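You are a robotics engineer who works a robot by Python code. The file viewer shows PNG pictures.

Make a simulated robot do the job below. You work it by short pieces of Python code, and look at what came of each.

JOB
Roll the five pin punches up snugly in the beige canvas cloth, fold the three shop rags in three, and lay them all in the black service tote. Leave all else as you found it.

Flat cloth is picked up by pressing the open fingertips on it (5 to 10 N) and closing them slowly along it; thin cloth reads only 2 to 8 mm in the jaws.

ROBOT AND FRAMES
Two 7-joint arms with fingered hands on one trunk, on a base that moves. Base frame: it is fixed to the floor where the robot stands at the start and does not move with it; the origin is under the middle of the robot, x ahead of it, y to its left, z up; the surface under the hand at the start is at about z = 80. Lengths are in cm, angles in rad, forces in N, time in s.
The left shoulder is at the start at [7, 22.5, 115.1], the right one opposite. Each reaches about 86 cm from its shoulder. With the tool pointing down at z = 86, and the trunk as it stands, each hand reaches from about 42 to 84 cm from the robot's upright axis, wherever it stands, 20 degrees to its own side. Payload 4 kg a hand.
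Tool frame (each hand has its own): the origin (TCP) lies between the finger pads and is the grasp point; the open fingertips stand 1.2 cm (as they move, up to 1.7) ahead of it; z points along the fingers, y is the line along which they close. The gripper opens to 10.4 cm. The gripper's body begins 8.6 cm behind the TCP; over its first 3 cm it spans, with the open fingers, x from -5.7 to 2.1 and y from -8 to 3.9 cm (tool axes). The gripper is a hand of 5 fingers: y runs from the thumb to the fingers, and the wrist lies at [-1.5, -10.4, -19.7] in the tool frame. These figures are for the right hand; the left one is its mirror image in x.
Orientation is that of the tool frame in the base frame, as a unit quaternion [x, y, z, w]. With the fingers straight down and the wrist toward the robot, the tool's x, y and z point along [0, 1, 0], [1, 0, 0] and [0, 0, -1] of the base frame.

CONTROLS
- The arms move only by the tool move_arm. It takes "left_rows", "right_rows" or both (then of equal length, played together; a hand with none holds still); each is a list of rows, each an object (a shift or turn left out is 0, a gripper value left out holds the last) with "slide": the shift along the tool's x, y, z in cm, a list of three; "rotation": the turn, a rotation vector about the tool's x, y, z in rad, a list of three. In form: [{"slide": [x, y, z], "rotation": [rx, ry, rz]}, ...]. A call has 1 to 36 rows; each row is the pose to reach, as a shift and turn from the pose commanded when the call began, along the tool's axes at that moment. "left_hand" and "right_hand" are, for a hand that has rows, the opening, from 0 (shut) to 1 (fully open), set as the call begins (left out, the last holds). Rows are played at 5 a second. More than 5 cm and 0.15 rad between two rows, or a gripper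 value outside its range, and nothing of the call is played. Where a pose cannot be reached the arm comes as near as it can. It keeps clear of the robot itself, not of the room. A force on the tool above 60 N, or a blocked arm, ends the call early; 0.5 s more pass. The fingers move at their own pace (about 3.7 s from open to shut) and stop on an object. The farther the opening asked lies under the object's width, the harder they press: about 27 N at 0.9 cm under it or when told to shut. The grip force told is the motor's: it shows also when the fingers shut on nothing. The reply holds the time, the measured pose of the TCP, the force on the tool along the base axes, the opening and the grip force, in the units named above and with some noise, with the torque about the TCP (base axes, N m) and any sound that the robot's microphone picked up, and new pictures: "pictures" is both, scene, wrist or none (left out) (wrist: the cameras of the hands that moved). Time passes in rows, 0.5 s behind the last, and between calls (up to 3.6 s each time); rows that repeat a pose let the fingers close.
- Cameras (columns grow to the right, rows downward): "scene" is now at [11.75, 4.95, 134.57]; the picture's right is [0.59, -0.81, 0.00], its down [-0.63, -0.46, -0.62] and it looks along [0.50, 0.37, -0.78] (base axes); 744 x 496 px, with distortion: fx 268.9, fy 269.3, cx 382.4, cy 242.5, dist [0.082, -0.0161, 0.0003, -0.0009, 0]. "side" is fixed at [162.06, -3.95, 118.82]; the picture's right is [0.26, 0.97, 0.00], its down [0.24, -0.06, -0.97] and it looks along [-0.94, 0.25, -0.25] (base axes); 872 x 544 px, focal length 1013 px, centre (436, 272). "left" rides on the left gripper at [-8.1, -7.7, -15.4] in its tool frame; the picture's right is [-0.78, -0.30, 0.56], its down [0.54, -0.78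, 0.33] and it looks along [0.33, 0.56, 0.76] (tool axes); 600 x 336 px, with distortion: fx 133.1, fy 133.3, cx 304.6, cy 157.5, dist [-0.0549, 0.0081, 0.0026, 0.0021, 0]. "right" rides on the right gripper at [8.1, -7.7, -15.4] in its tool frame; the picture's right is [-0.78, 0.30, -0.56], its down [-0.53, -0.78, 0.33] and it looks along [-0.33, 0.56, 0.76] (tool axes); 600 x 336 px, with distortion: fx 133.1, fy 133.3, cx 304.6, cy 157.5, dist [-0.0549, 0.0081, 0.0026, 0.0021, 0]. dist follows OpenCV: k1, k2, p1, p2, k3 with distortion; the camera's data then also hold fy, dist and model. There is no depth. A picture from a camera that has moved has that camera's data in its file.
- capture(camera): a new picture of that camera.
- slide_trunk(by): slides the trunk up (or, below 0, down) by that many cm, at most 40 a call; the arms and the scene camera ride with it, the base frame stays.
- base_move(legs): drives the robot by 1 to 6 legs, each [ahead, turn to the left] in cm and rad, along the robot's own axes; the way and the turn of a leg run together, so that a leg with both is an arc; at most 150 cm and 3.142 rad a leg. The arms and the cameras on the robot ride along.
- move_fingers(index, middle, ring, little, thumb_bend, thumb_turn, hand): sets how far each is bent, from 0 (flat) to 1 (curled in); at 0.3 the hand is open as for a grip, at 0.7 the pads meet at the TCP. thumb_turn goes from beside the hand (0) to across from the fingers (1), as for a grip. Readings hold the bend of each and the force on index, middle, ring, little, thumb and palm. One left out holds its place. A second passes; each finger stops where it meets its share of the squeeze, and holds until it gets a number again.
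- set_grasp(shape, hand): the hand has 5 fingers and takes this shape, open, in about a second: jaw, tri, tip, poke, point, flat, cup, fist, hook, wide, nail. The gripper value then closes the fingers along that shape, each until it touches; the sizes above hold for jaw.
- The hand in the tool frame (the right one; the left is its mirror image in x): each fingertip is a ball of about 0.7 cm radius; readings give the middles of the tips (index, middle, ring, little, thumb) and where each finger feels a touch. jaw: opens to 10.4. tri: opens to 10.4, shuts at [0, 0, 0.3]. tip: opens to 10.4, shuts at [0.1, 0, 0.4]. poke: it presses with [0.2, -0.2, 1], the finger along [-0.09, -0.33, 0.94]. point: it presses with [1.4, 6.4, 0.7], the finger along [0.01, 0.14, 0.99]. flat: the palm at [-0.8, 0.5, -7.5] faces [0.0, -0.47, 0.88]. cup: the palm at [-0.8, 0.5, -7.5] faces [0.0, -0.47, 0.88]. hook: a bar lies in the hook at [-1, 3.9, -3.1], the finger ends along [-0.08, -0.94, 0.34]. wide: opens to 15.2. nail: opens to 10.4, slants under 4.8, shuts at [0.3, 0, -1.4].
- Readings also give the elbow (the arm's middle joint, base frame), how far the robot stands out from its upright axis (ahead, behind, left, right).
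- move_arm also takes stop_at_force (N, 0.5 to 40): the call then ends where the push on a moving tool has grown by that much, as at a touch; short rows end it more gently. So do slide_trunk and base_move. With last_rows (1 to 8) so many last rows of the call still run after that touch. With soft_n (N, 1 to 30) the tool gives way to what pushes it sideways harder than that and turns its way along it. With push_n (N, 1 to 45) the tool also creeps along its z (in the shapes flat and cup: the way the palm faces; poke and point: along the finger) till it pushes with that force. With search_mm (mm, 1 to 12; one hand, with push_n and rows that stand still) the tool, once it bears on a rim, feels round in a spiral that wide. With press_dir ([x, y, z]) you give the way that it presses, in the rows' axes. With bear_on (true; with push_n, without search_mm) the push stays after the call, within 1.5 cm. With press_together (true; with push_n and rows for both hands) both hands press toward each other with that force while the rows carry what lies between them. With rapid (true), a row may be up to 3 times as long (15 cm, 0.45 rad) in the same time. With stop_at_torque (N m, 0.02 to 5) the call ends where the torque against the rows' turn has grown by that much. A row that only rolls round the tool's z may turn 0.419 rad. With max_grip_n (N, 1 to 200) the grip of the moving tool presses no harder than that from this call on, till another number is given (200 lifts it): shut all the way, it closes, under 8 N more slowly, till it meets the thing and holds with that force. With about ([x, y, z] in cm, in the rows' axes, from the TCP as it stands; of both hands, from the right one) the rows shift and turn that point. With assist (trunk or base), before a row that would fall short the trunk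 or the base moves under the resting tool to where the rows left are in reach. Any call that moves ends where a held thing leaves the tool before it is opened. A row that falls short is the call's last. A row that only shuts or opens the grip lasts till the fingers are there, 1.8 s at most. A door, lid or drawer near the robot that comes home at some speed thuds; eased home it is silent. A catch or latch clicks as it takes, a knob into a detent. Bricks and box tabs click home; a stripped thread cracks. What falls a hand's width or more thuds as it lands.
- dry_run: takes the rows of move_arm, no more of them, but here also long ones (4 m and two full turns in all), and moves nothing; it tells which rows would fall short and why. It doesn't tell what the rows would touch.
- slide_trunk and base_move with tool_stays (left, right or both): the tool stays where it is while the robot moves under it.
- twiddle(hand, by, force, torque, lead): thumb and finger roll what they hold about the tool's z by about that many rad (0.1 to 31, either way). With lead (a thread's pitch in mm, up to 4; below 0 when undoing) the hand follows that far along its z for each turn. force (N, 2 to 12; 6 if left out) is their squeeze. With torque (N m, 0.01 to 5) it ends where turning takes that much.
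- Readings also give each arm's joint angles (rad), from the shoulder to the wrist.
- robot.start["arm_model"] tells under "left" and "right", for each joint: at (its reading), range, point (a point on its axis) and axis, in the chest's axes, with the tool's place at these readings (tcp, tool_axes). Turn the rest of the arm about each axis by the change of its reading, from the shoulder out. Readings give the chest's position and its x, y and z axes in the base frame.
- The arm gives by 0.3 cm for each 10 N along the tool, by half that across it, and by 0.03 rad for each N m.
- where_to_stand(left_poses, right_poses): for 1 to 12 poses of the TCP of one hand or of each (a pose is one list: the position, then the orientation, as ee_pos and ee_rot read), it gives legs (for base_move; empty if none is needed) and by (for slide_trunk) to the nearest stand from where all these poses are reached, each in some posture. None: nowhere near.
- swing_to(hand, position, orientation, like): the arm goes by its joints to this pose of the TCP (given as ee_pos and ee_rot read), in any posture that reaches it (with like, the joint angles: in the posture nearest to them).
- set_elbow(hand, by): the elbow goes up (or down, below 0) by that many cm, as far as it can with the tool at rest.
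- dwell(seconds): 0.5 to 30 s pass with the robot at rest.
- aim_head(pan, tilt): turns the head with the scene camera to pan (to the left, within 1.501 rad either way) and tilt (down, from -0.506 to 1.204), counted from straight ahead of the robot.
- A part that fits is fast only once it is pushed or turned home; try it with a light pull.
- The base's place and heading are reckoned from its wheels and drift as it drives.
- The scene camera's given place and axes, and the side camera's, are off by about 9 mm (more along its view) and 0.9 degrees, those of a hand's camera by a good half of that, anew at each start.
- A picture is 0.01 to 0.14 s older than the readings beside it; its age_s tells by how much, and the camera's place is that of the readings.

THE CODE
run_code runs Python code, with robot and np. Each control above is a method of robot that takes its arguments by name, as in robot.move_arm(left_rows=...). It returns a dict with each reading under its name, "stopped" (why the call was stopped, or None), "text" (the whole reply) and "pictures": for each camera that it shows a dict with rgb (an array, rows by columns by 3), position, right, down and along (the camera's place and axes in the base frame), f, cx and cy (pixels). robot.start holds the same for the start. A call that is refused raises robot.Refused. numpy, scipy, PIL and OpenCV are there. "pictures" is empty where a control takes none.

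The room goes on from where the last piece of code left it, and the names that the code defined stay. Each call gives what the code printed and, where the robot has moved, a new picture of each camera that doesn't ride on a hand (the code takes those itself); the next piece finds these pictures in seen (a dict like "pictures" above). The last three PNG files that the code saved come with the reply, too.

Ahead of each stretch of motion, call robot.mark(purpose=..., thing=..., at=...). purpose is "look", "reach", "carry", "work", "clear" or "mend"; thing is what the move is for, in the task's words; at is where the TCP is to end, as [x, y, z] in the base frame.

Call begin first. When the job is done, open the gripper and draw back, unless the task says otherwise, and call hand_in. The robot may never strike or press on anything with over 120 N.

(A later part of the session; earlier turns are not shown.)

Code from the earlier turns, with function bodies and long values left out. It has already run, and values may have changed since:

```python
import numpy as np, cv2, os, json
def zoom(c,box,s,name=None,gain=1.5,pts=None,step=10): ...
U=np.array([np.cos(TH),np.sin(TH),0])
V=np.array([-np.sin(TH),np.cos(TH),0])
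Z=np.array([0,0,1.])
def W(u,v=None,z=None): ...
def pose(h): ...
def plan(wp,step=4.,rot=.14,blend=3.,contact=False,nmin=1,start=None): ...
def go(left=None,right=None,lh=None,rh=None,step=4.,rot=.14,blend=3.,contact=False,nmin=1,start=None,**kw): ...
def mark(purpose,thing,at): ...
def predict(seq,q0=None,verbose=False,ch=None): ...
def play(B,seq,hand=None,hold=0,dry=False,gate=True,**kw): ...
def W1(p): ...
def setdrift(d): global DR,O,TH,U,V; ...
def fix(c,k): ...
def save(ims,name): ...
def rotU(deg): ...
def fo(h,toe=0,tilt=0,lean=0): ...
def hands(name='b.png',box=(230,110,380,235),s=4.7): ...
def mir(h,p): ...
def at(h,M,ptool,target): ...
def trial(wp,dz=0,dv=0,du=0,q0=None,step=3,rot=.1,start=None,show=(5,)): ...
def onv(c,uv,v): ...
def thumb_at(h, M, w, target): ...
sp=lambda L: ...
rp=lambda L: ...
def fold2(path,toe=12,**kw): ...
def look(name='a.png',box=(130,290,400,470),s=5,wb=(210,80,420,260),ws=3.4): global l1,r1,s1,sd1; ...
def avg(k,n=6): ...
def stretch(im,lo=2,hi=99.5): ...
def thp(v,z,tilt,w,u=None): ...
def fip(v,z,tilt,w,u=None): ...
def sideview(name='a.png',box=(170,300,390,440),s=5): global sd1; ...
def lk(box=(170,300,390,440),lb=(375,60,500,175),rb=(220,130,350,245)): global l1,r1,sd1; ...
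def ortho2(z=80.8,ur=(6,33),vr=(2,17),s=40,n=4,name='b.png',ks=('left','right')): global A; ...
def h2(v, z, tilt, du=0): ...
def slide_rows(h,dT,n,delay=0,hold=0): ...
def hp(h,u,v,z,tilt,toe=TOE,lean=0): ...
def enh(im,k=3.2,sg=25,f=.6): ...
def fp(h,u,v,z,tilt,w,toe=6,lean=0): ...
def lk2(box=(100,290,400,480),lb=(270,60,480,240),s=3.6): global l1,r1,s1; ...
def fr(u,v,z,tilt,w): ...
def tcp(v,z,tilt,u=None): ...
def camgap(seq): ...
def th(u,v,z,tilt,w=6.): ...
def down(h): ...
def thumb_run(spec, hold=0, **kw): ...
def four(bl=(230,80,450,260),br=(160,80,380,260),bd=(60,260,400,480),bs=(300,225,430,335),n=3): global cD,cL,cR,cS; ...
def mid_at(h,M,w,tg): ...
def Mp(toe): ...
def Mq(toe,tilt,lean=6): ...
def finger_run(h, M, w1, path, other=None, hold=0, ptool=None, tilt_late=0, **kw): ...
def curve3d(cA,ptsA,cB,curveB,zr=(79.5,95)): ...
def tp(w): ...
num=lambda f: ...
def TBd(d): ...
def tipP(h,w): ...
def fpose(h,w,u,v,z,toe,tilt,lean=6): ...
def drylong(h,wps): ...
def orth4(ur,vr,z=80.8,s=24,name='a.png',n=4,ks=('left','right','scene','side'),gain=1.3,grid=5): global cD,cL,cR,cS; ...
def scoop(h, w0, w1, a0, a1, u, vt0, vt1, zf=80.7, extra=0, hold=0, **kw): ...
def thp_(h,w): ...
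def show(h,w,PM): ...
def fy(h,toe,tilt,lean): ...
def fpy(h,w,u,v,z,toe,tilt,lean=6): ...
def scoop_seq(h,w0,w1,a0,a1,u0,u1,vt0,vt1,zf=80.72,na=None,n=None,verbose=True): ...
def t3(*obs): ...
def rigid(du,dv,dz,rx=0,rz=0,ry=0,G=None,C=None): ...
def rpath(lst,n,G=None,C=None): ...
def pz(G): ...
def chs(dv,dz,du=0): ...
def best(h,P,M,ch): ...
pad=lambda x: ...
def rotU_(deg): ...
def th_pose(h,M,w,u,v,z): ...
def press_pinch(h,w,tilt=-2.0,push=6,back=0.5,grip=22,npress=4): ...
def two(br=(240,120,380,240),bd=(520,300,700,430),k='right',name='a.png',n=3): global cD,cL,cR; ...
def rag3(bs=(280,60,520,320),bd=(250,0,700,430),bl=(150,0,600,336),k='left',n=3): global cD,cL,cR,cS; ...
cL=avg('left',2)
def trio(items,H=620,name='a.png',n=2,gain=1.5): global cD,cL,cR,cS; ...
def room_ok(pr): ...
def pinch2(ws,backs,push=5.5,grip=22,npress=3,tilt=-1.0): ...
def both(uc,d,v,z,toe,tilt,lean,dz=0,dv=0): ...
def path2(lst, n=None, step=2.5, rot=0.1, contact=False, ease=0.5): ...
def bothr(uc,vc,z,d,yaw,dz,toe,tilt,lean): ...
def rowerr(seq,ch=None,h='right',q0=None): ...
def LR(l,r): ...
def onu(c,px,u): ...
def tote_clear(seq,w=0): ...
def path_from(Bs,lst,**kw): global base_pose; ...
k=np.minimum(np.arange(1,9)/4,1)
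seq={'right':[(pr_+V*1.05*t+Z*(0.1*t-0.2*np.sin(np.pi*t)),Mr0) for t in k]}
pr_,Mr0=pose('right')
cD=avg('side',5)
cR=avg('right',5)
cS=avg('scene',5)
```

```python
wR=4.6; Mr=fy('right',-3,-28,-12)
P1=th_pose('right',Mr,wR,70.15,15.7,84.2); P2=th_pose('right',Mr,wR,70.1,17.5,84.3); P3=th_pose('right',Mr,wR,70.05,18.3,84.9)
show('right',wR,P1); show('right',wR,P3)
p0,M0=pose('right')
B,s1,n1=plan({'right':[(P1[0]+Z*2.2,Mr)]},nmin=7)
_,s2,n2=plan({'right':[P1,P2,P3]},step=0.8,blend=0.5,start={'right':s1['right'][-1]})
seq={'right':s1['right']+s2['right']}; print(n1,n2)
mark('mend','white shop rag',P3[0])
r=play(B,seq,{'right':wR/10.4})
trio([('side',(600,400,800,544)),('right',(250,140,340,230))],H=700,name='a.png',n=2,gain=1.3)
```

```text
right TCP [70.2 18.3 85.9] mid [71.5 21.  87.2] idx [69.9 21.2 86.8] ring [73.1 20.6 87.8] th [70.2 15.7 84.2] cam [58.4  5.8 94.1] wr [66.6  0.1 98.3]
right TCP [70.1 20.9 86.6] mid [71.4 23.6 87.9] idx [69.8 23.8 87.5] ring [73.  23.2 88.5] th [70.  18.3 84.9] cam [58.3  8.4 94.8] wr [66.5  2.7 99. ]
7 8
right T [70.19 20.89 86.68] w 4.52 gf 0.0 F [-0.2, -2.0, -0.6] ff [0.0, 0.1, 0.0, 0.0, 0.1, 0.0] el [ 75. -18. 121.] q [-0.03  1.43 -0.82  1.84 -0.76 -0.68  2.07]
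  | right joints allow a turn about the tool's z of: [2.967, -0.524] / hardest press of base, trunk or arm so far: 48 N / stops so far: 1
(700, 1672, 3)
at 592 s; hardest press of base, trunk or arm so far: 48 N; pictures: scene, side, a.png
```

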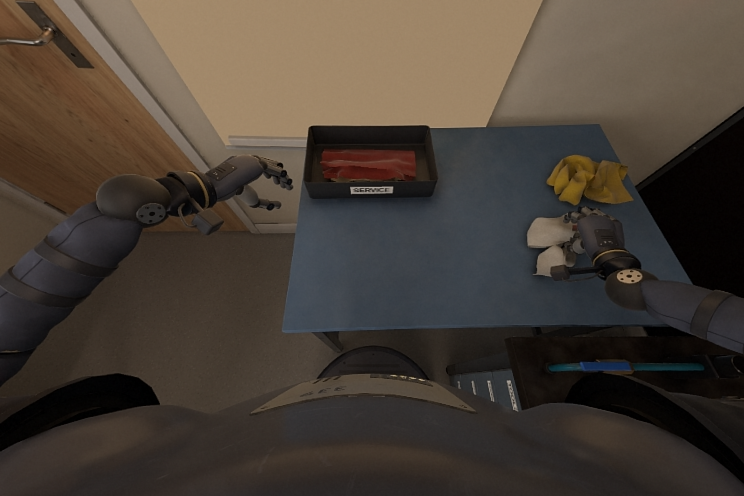

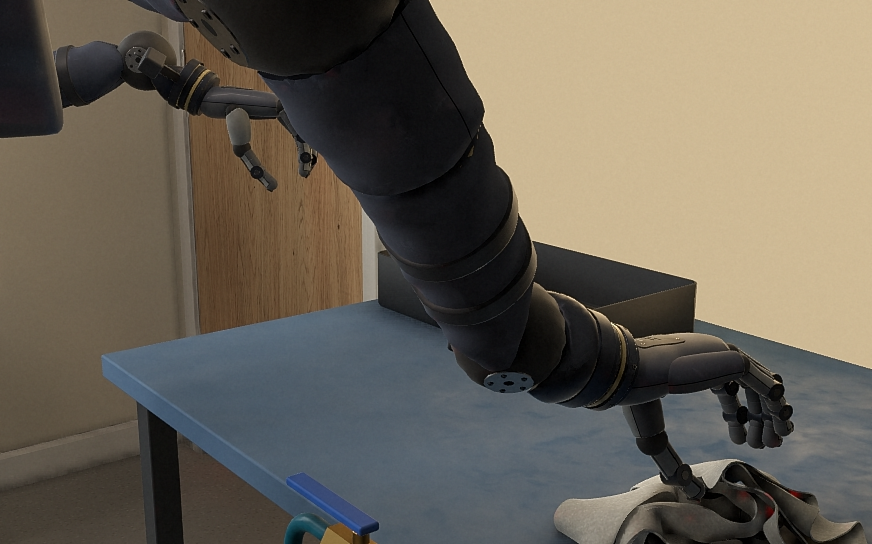

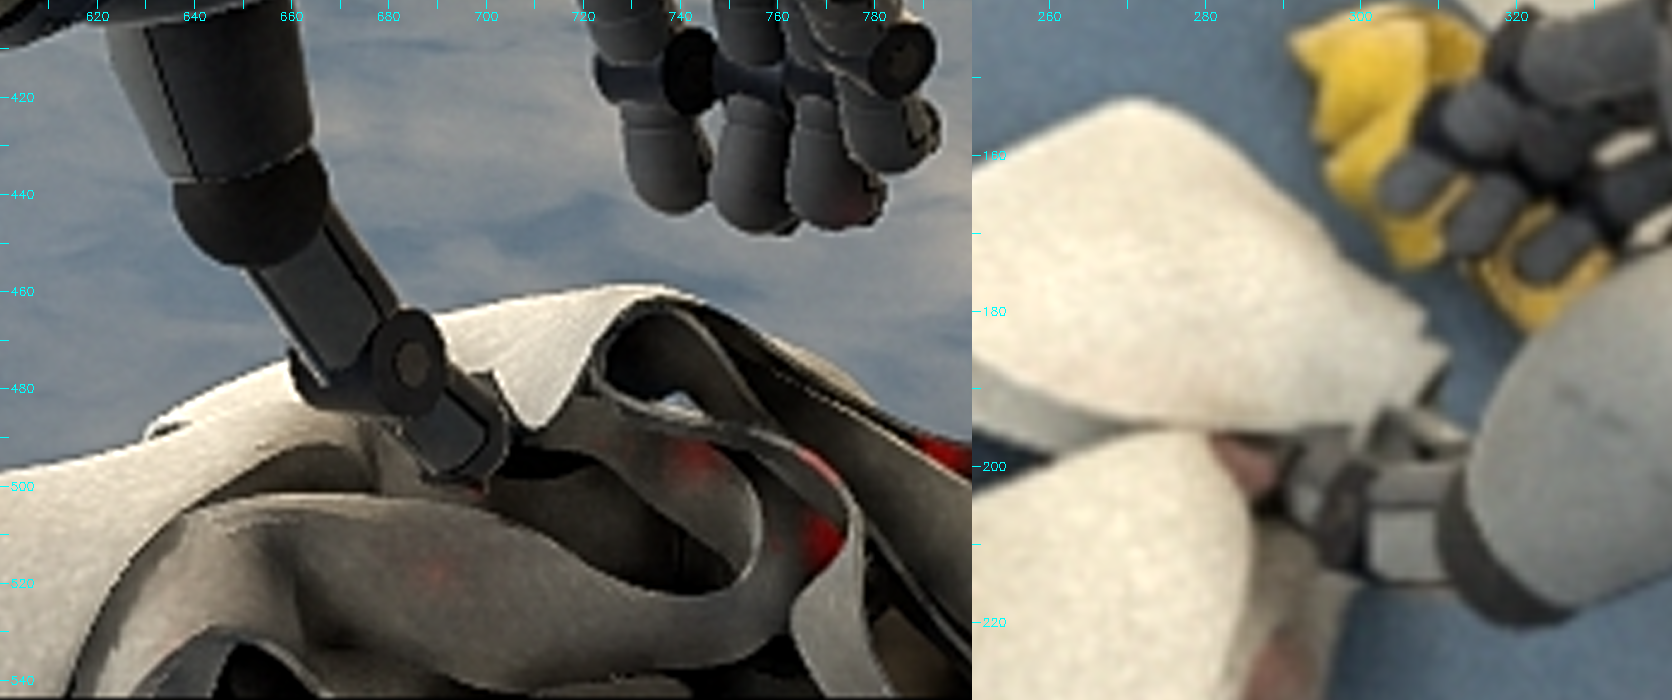

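```python
P4=th_pose('right',Mr,wR,70.25,18.55,85.8); P5=th_pose('right',Mr,wR,70.3,19.1,86.6)
mark('mend','white shop rag',P5[0])
r=go(right=[P4,P5],step=0.6,blend=0.4)
trio([('side',(600,400,800,544)),('right',(250,140,340,230))],H=700,name='a.png',n=2,gain=1.3)
```

```text
right T [70.38 21.68 88.29] w 4.52 gf 0.0 F [-2.2, -1.3, 0.5] ff [0.1, 0.0, 0.0, 0.0, 0.1, 0.0] el [ 75. -17. 122.] q [-0.01  1.46 -0.81  1.86 -0.7  -0.67  2.03]
  | right joints allow a turn about the tool's z of: [2.793, -0.524] / hardest press of base, trunk or arm so far: 48 N / stops so far: 1
(700, 1672, 3)
at 593 s; hardest press of base, trunk or arm so far: 48 N; pictures: scene, side, a.png
```

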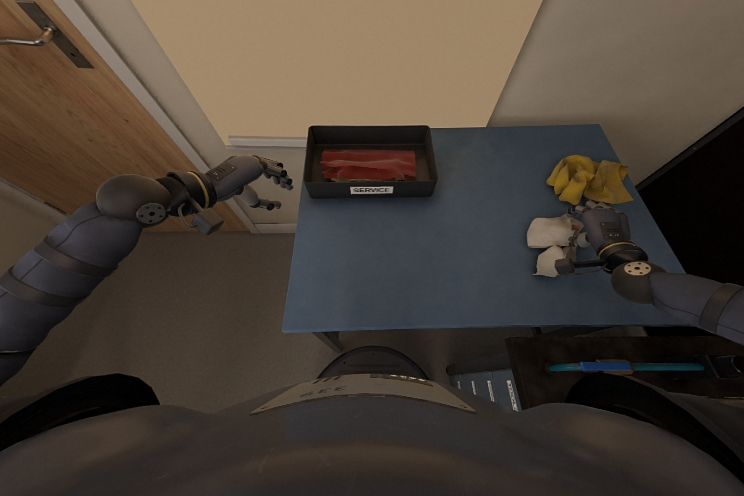

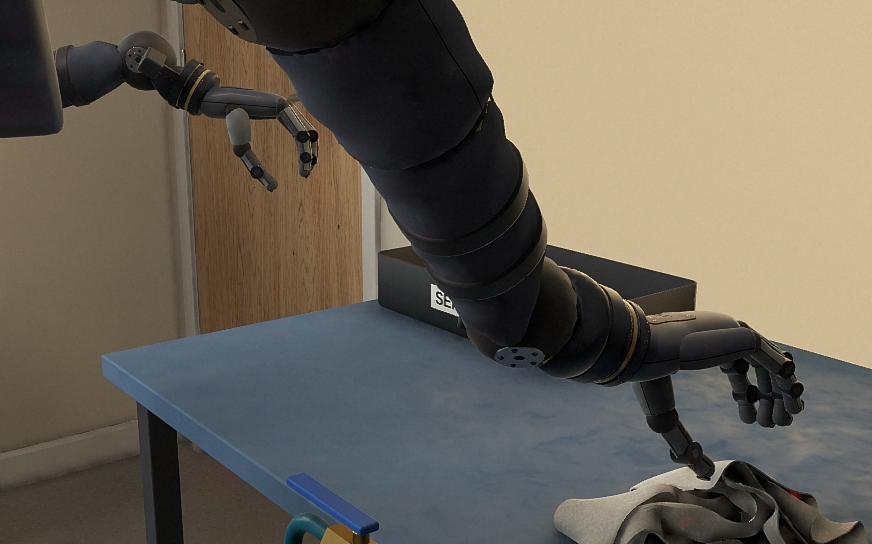

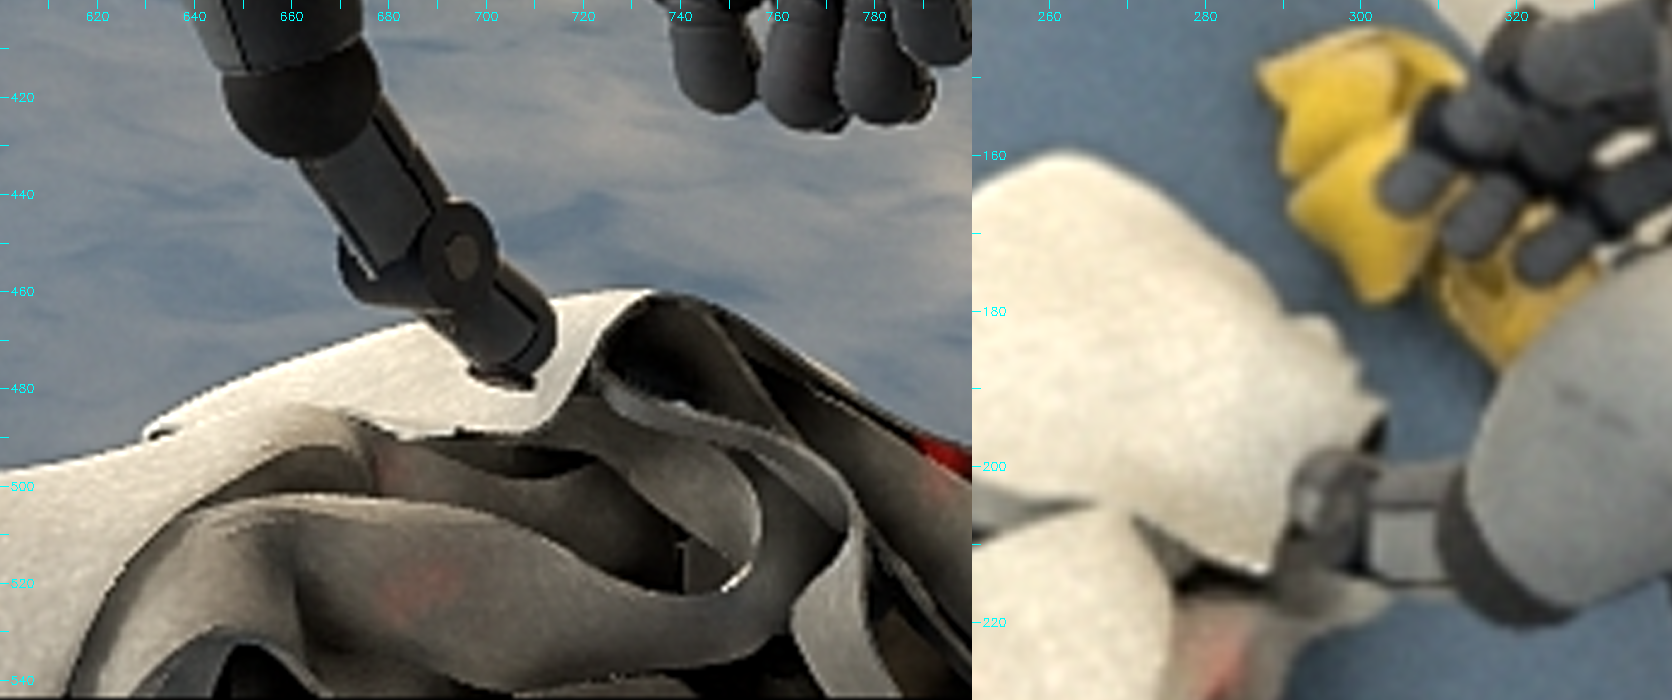

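```python
cD=avg('side',3); cR=avg('right',3)
print('corner',t3((cD,(696,489)),(cR,(287.5,214))))
print('edge1',curve3d(cD,[(690,489.5),(682,490),(675,486)],cR,[(287.5,214),(281,212),(275,208.5),(270,205.5),(255,204)]))
print('edge2',curve3d(cD,[(708,488),(715,482),(723,470),(733,461)],cR,[(287.5,214),(289,209),(291,202),(294,198),(299,195),(302,191)]))
print('lip top',curve3d(cD,[(680,502),(700,504),(720,515)],cR,[(276,217),(282,215),(290,215),(298,215),(304,216)]))
```

```text
corner [70.4 18.1 85.1]
edge1 [[69.8 18.2 84.8  0.2]
 [68.6 18.8 84.1  0.1]
 [68.  18.7 84.2  0.3]]
edge2 [[70.7 19.  85.   0.1]
 [70.8 19.7 85.3  0.3]
 [70.9 20.4 86.1  0.1]
 [71.3 21.  86.8  0.2]]
lip top [[69.4 17.7 83.8  1.7]
 [70.5 18.5 83.8  0.1]
 [71.8 19.2 83.3  0.2]]
at 593 s; hardest press of base, trunk or arm so far: 48 N; pictures: none, as the robot has not moved
```

```python
wR=4.8; Mr=fy('right',-3,-29,-12)
P0=th_pose('right',Mr,wR,70.35,16.3,86.2); P1=th_pose('right',Mr,wR,70.4,16.4,83.9); P2=th_pose('right',Mr,wR,70.3,18.2,83.85); P3=th_pose('right',Mr,wR,70.1,19.3,84.2)
show('right',wR,P1)
mark('mend','white shop rag',P3[0])
r=go(right=[P0,P1,P2,P3],rh=wR/10.4,step=0.9,blend=0.7)
trio([('side',(600,400,800,544)),('right',(250,140,340,230))],H=700,name='a.png',n=2,gain=1.3)
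```

```text
right TCP [70.5 19.  85.7] mid [71.8 21.8 87.1] idx [70.1 22.  86.7] ring [73.3 21.4 87.7] th [70.4 16.4 83.9] cam [58.7  6.4 93.7] wr [66.9  0.6 97.8]
right T [70.15 21.9  85.96] w 4.67 gf 0.1 F [-0.2, -2.6, 2.0] ff [0.0, 0.0, 0.0, 0.1, 0.0, 0.0] el [ 75. -17. 120.] q [ 0.05  1.4  -0.89  1.79 -0.78 -0.66  2.07]
  | right joints allow a turn about the tool's z of: [3.142, -0.524] / hardest press of base, trunk or arm so far: 48 N / stops so far: 1
(700, 1672, 3)
at 596 s; hardest press of base, trunk or arm so far: 48 N; pictures: scene, side, a.png
```

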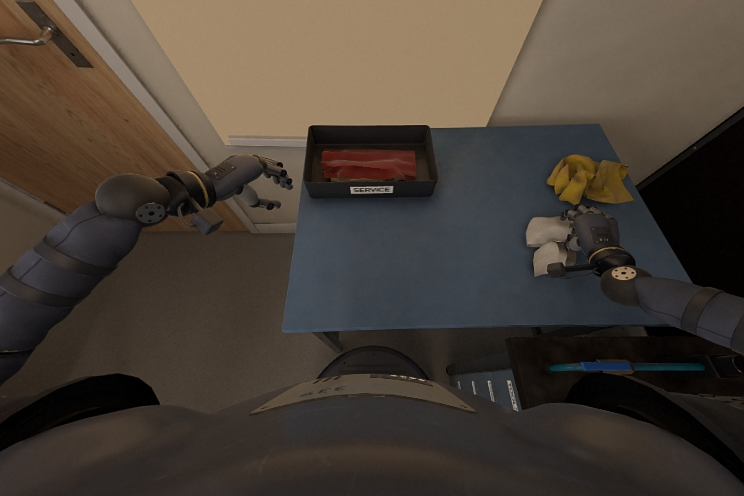

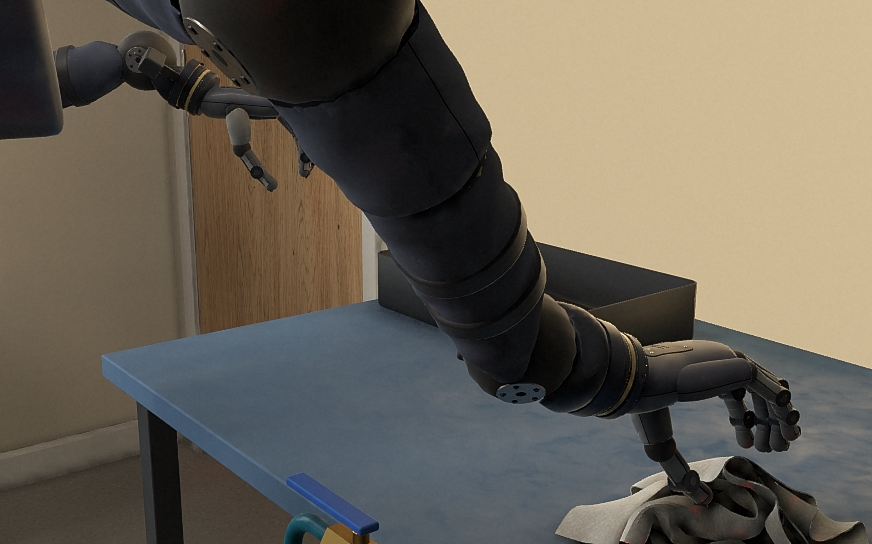

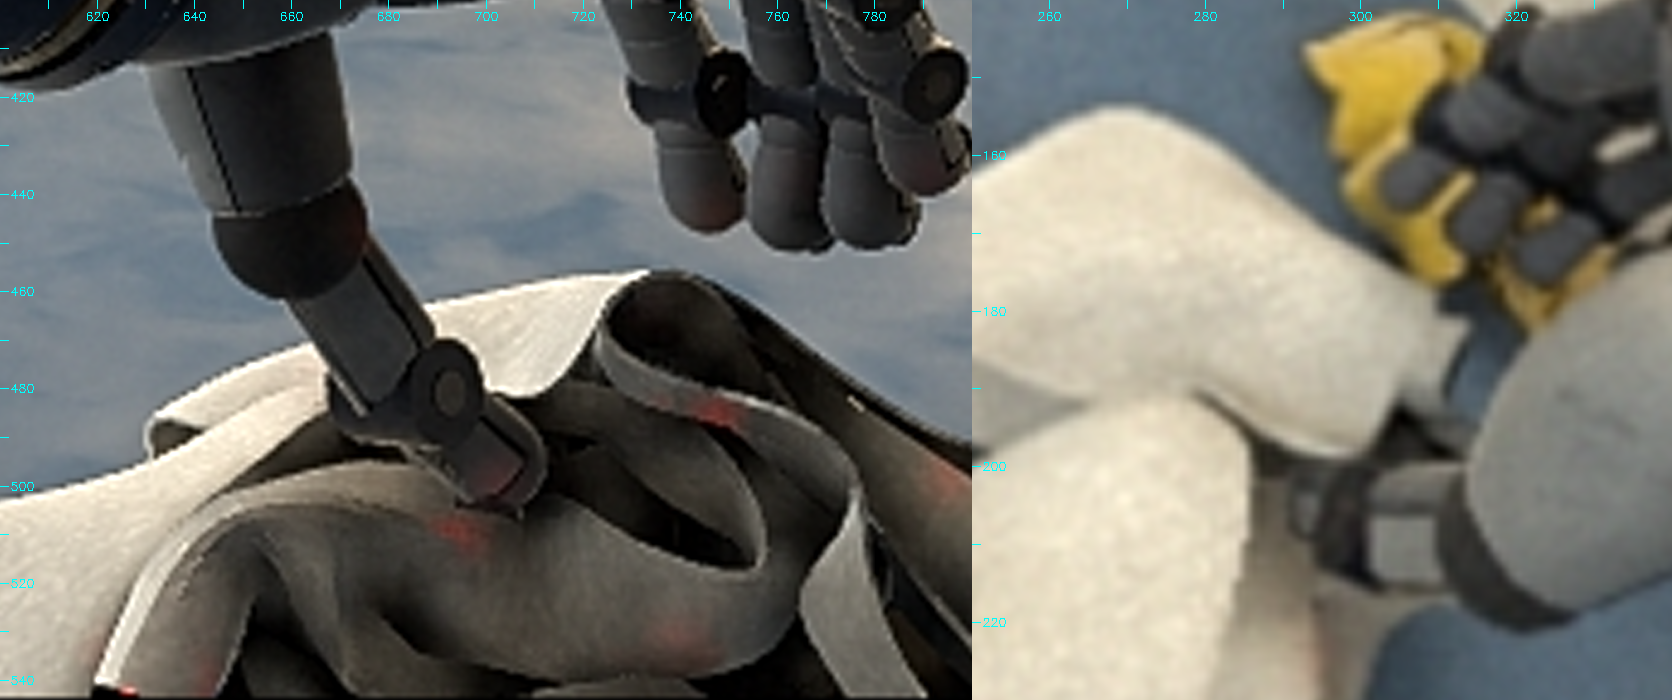

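```python
pr_,Mr0=pose('right'); Pe=th_pose('right',Mr0,0,70.1,20.3,85.0)[0]
k=np.minimum(np.arange(1,12)/8,1)
seq={'right':[(pr_+(Pe-pr_)*t+Z*0.25*np.sin(np.pi*t),Mr0) for t in k]}
mark('mend','white shop rag',Pe)
r=play({'right':(pr_,Mr0)},seq,{'right':0},max_grip_n=18)
mark('carry','white shop rag',Pe+Z*7)
r=go(right=[(Pe+Z*3,Mr0),(Pe+Z*7-U*1,fy('right',-3,-24,-10))],step=1.5)
trio([('side',(580,340,830,544)),('right',(230,130,350,250))],H=800,name='a.png',n=2,gain=1.3)
```

```text
right T [70.02 20.85 85.57] w 0.0 gf 18.0 F [0.0, -0.4, 1.7] ff [0.1, 0.0, 0.1, 0.1, 0.1, 0.0] el [ 75. -17. 120.] q [ 0.02  1.4  -0.9   1.81 -0.81 -0.69  2.11]
  | right joints allow a turn about the tool's z of: [3.142, -0.524] / hardest press of base, trunk or arm so far: 48 N / stops so far: 1
right T [69.1  20.92 92.67] w 0.0 gf 17.8 F [-1.4, -1.5, 0.3] ff [0.0, 0.1, 0.1, 0.1, 0.0, 0.1] el [ 76. -18. 127.] q [ 0.07  1.61 -0.84  2.01 -0.47 -0.64  1.94]
  | right joints allow a turn about the tool's z of: [2.443, -0.524] / hardest press of base, trunk or arm so far: 48 N / stops so far: 1
(800, 1780, 3)
at 601 s; hardest press of base, trunk or arm so far: 48 N; pictures: scene, side, a.png
```

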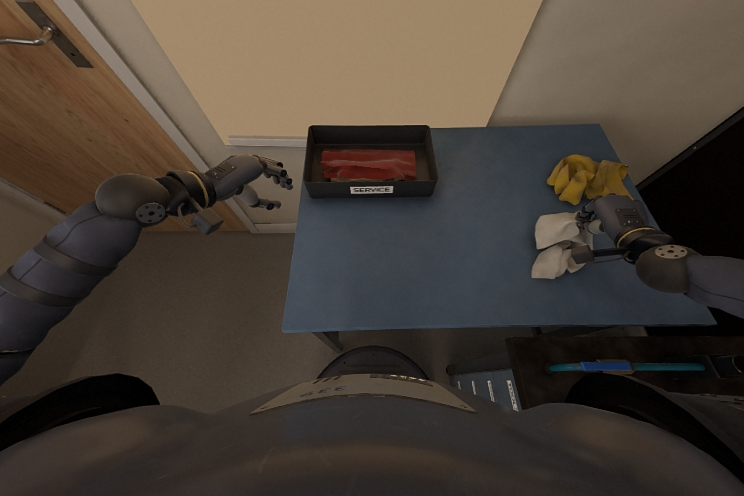

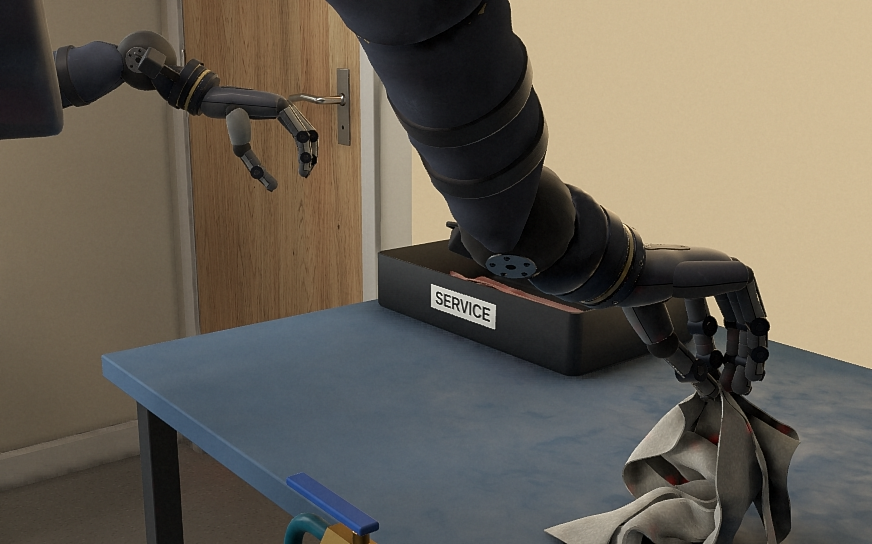

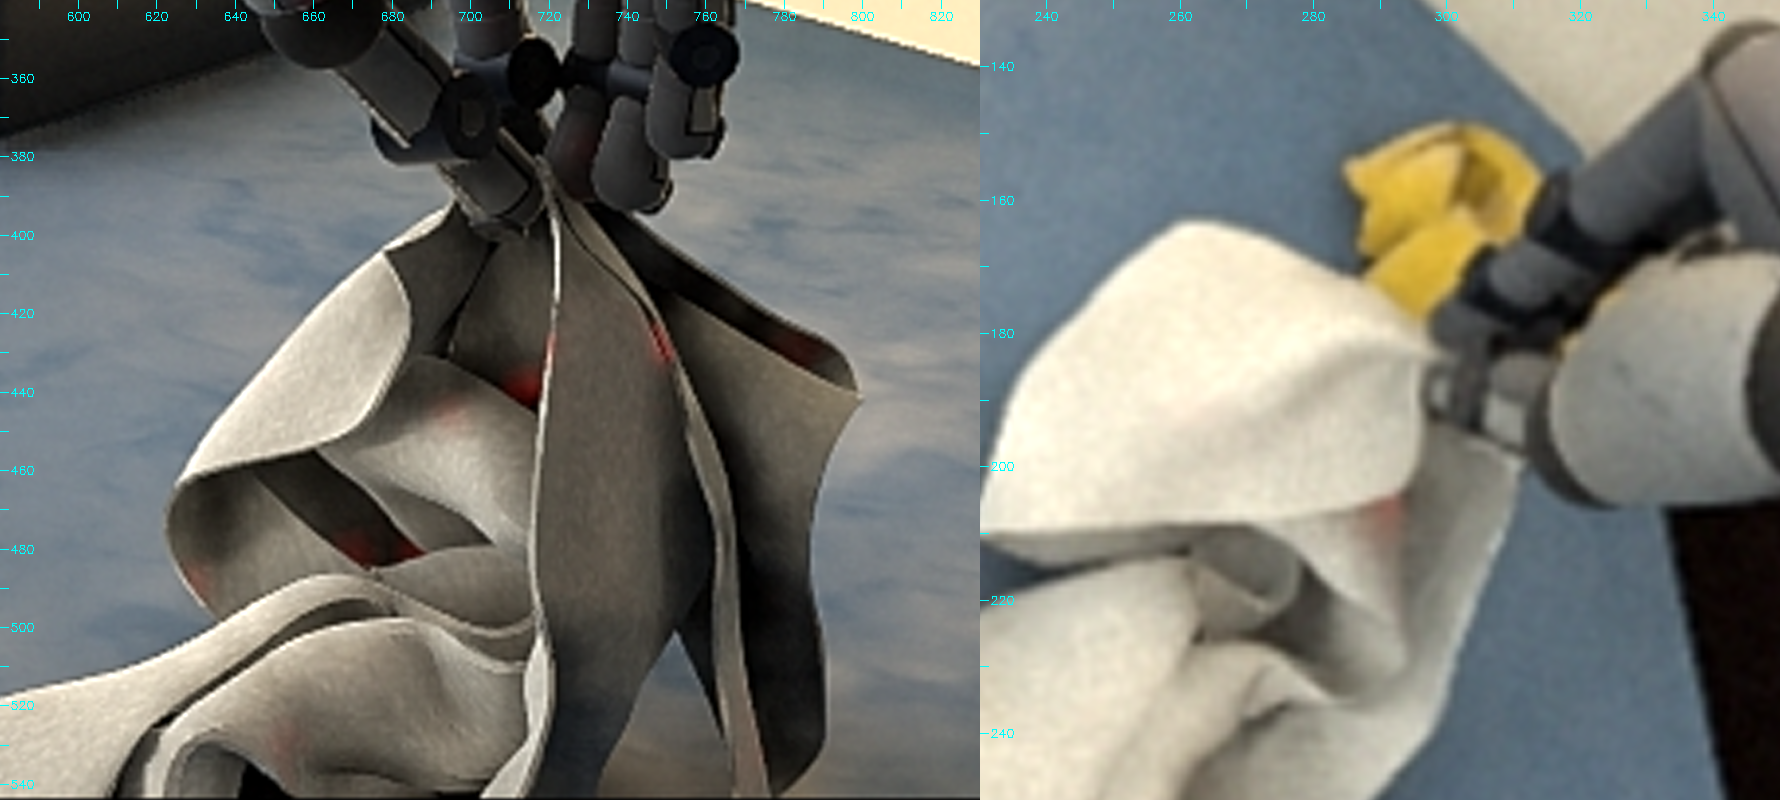

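```python
wr=[(W(66,24,101),fy('right',-3,-24,-10)),(W(57,30,111),fy('right',0,-28,-5)),(W(42,31,117),fy('right',10,-32,4))]
B,seq,n=plan({'right':wr},step=2.6,rot=0.1,blend=6)
pr=predict(seq,verbose=True); print(room_ok(pr),pr['right']['Q'][::2,3:6].round(2).tolist())
```

```text
pred right n 17 err 0.0 margin 0.25 q [ 0.74  0.97 -0.54  2.26  0.61 -1.12  0.79] elbow end [ 70.  -4. 114.] min [ 70. -18. 114.] max [ 76.  -4. 129.]
None [[2.04, -0.4, -0.64], [2.12, -0.15, -0.65], [2.17, 0.08, -0.69], [2.2, 0.29, -0.76], [2.21, 0.45, -0.87], [2.23, 0.53, -0.97], [2.25, 0.58, -1.04], [2.26, 0.6, -1.09], [2.26, 0.61, -1.12]]
at 601 s; hardest press of base, trunk or arm so far: 48 N; pictures: none, as the robot has not moved
```

```python
mark('carry','white shop rag',wr[-1][0])
r=play(B,seq)
trio([('side',(420,0,720,400)),('scene',(400,40,560,240))],H=900,name='a.png',n=3,gain=1.2)
trio([('left',(300,20,500,240)),('right',(170,130,370,336))],H=850,name='b.png',n=3,gain=1.1)
```

```text
right T [ 41.97  31.14 116.94] w 0.0 gf 18.1 F [0.1, 1.3, -0.8] ff [0.0, 0.0, 0.1, 0.0, 0.0, 0.1] el [ 70.  -4. 114.] q [ 0.75  0.98 -0.56  2.26  0.61 -1.12  0.81]
  | right joints allow a turn about the tool's z of: [1.047, -3.84] / hardest press of base, trunk or arm so far: 48 N / stops so far: 1
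(900, 1395, 3)
(850, 1597, 3)
at 606 s; hardest press of base, trunk or arm so far: 48 N; pictures: scene, side, a.png, b.png
```

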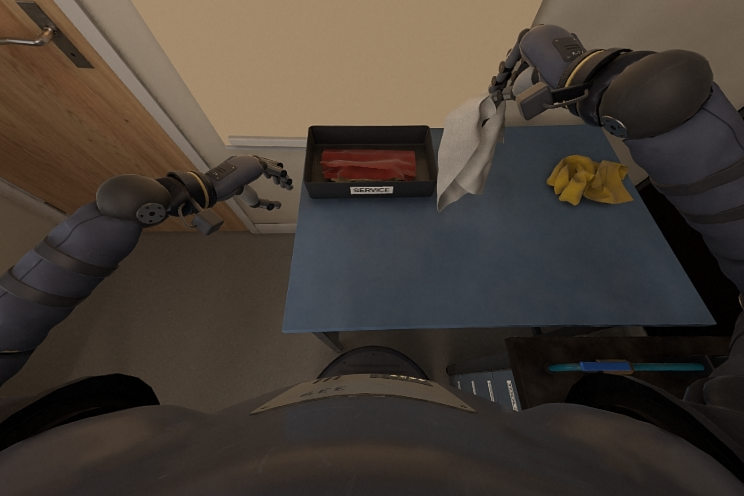

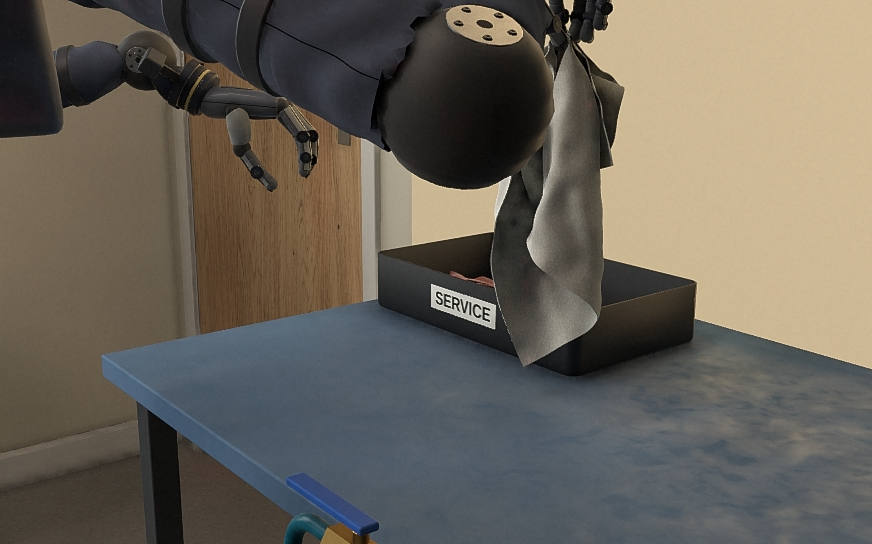

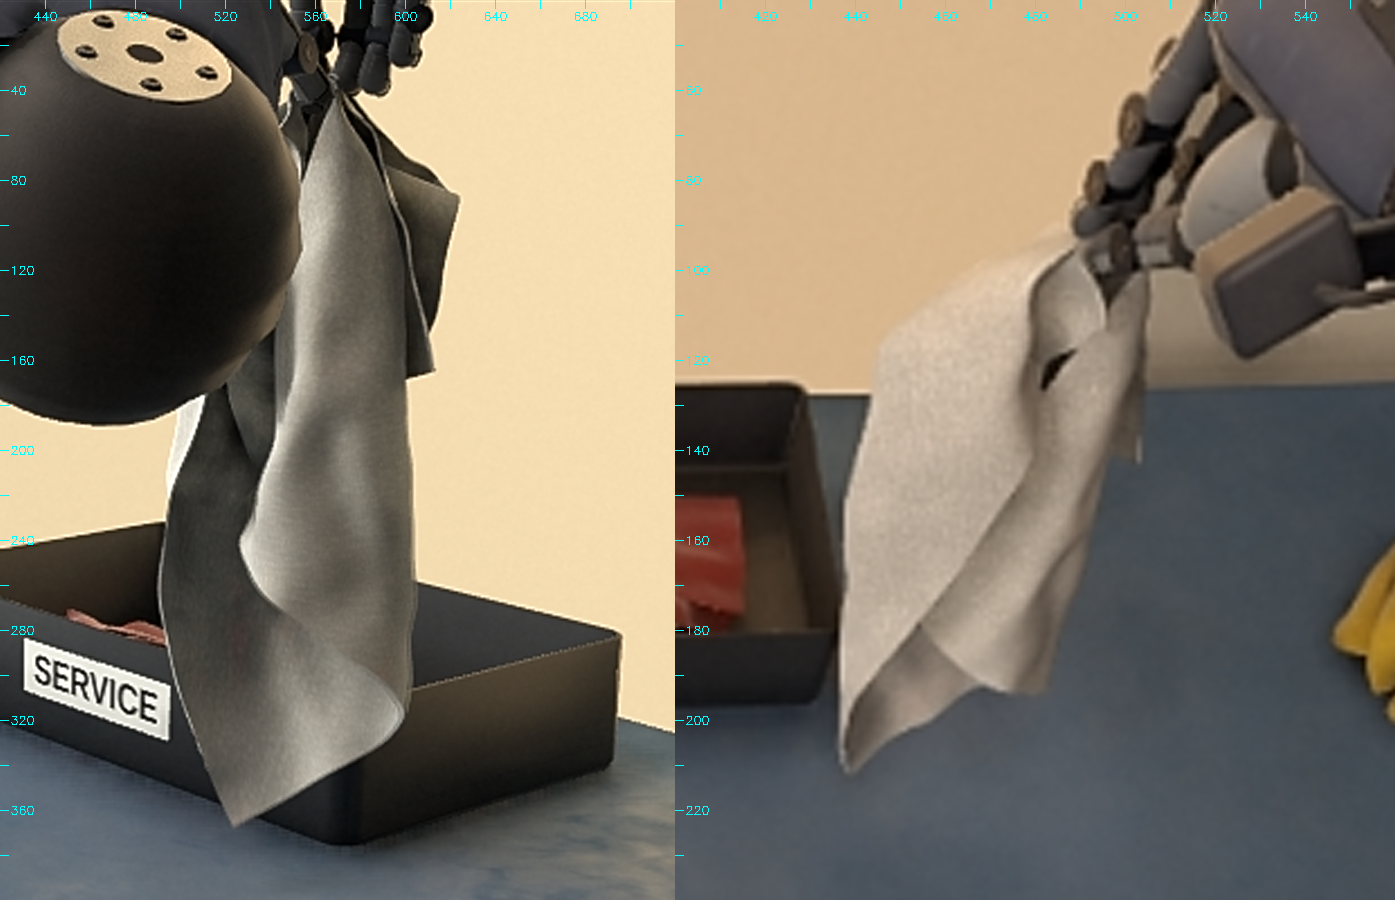

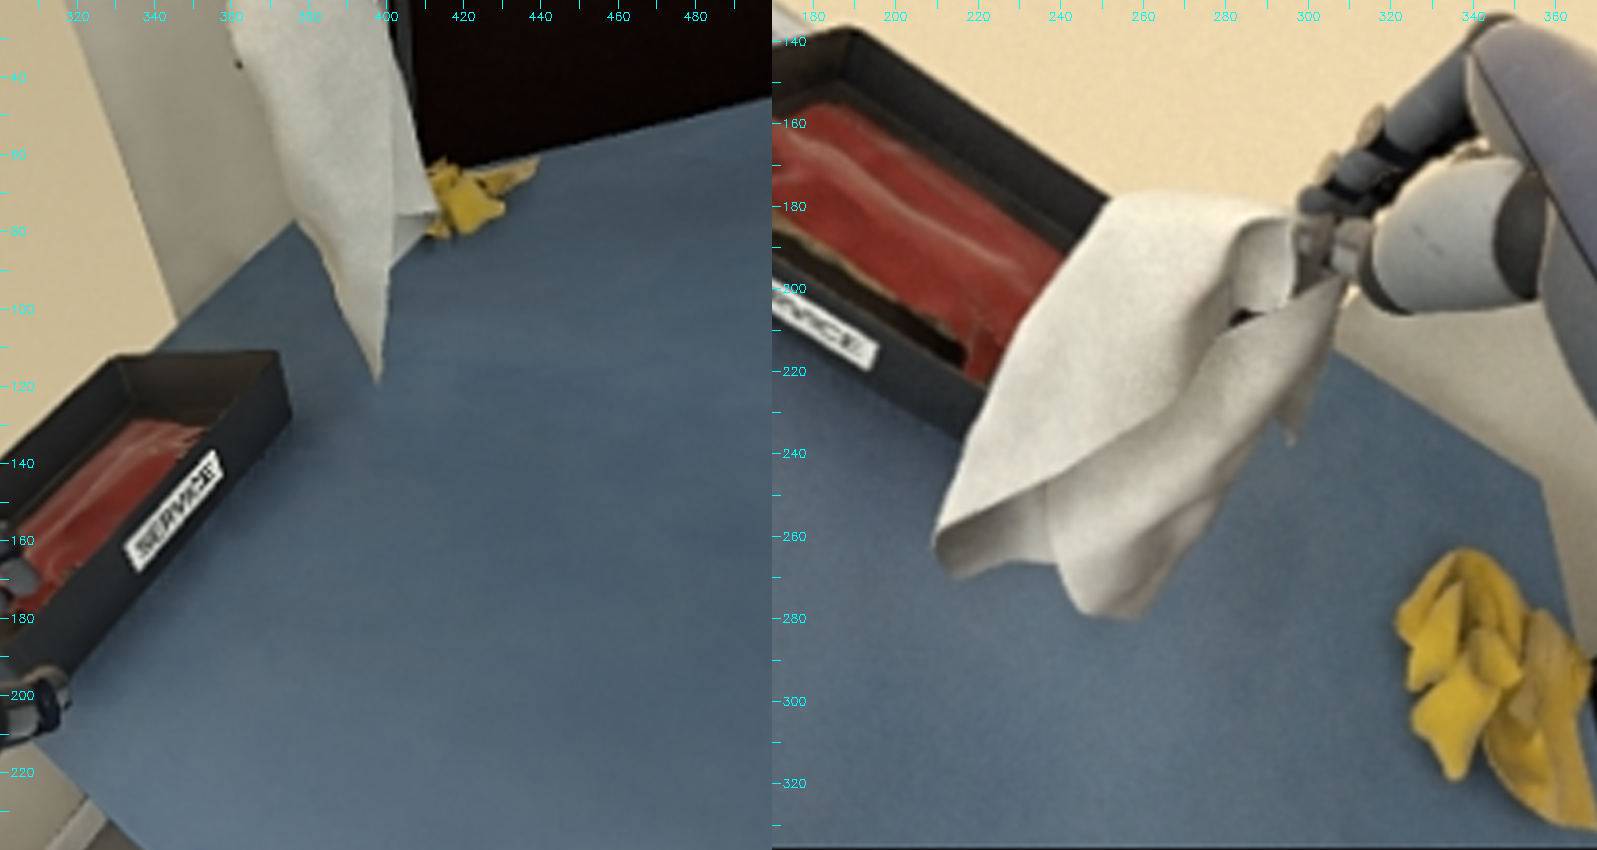

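```python
print('P',t3((cD,(523,367)),(cS,(439,211.5)),(cL,(398,119.5))))
e1=curve3d(cD,[(515,345),(503,315),(494,280),(492,250),(497,215),(510,180)],cS,[(439,211.5),(438,205),(441,197),(448,186),(457,174),(468,158),(479,142),(481,128),(478,108),(483,99),(490,96)],zr=(80,119)); print(e1)
e2=curve3d(cD,[(545,353),(570,340),(590,328),(600,315)],cS,[(439,211.5),(447,205),(458,199),(467,193),(475,194),(482,193)],zr=(80,119)); print(e2)
print('Q?',t3((cD,(527,243)),(cS,(455,179))), 'back corner',t3((cD,(613,165)),(cS,(503,142.5))))
```

```text
P [39.7 29.8 83.5]
[[ 39.   29.   85.6   0.2]
 [ 38.   28.2  88.7   0.2]
 [ 37.6  27.2  92.5   0.1]
 [ 37.7  26.8  95.7   0.4]
 [ 38.3  26.8  99.3   0.2]
 [ 39.6  27.3 102.9   0.6]]
[[41.4 31.  85.   0.2]
 [44.3 31.6 87.   0.1]
 [46.3 32.2 88.6  0.1]
 [49.1 30.5 90.9  0.5]]
Q? [40.2 29.6 96.8] back corner [ 48.4  32.2 105.1]
at 606 s; hardest press of base, trunk or arm so far: 48 N; pictures: none, as the robot has not moved
```

```python
wr=[(W(31,27.5,116.5),fy('right',50,-28,5)),(W(25,24,114),fy('right',68,-24,4)),(W(29,23,109.5),fy('right',68,-22,2)),(W(41,22,101),fy('right',62,-16,0))]
B,seq,n=plan({'right':wr},step=2.0,rot=0.09,blend=3)
pr=predict(seq,verbose=True); print(room_ok(pr),pr['right']['Q'][::3,3:7].round(2).tolist()); play(B,seq,dry=True);
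```

```text
pred right n 23 err 0.0 margin 0.26 q [ 0.58  1.16 -0.72  2.02  1.69 -0.81 -0.6 ] elbow end [ 73. -10. 116.] min [ 65. -10. 113.] max [ 73.   2. 116.]
None [[2.25, 0.66, -1.08, 0.77], [2.2, 0.94, -0.94, 0.52], [2.12, 1.25, -0.89, 0.21], [2.04, 1.47, -0.94, -0.06], [2.03, 1.56, -0.98, -0.25], [2.05, 1.59, -0.93, -0.36], [2.05, 1.63, -0.88, -0.47], [2.02, 1.68, -0.82, -0.59]]
 pred right n 23 err 0.0 margin 0.26 q [ 0.58  1.16 -0.72  2.02  1.69 -0.81 -0.6 ] elbow end [ 73. -10. 116.] min [ 65. -10. 113.] max [ 73.   2. 116.]
 dry: None | every row is in reach
at 606 s; hardest press of base, trunk or arm so far: 48 N; pictures: scene, side
```

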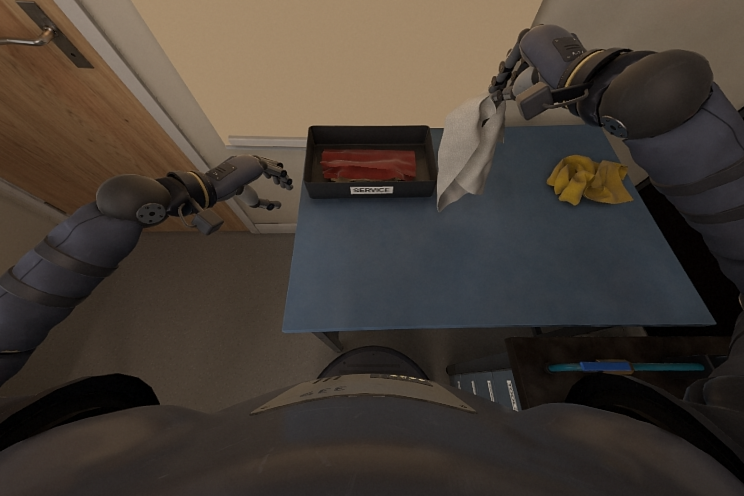

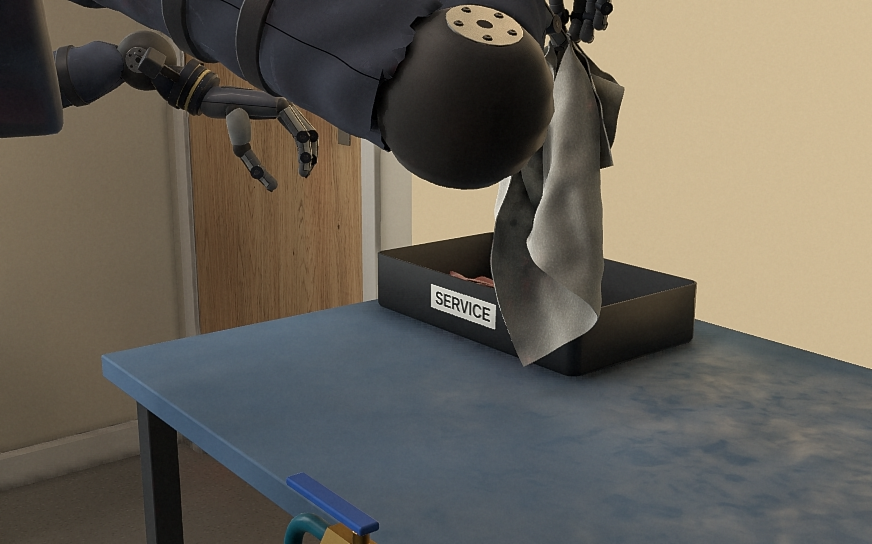

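```python
mark('work','white shop rag',wr[-1][0])
r=play(B,seq)
orth4((10,55),(2,40),z=80.6,s=18,name='a.png',gain=1.15)
```

```text
right T [ 41.03  22.01 100.93] w 0.0 gf 17.7 F [0.3, -0.2, 0.2] ff [0.1, 0.1, 0.0, 0.0, 0.0, 0.0] el [ 73. -10. 115.] q [ 0.55  1.15 -0.68  2.01  1.69 -0.82 -0.61]
  | right joints allow a turn about the tool's z of: [2.793, -2.967] / hardest press of base, trunk or arm so far: 48 N / stops so far: 1
at 612 s; hardest press of base, trunk or arm so far: 48 N; pictures: scene, side, a.png
```

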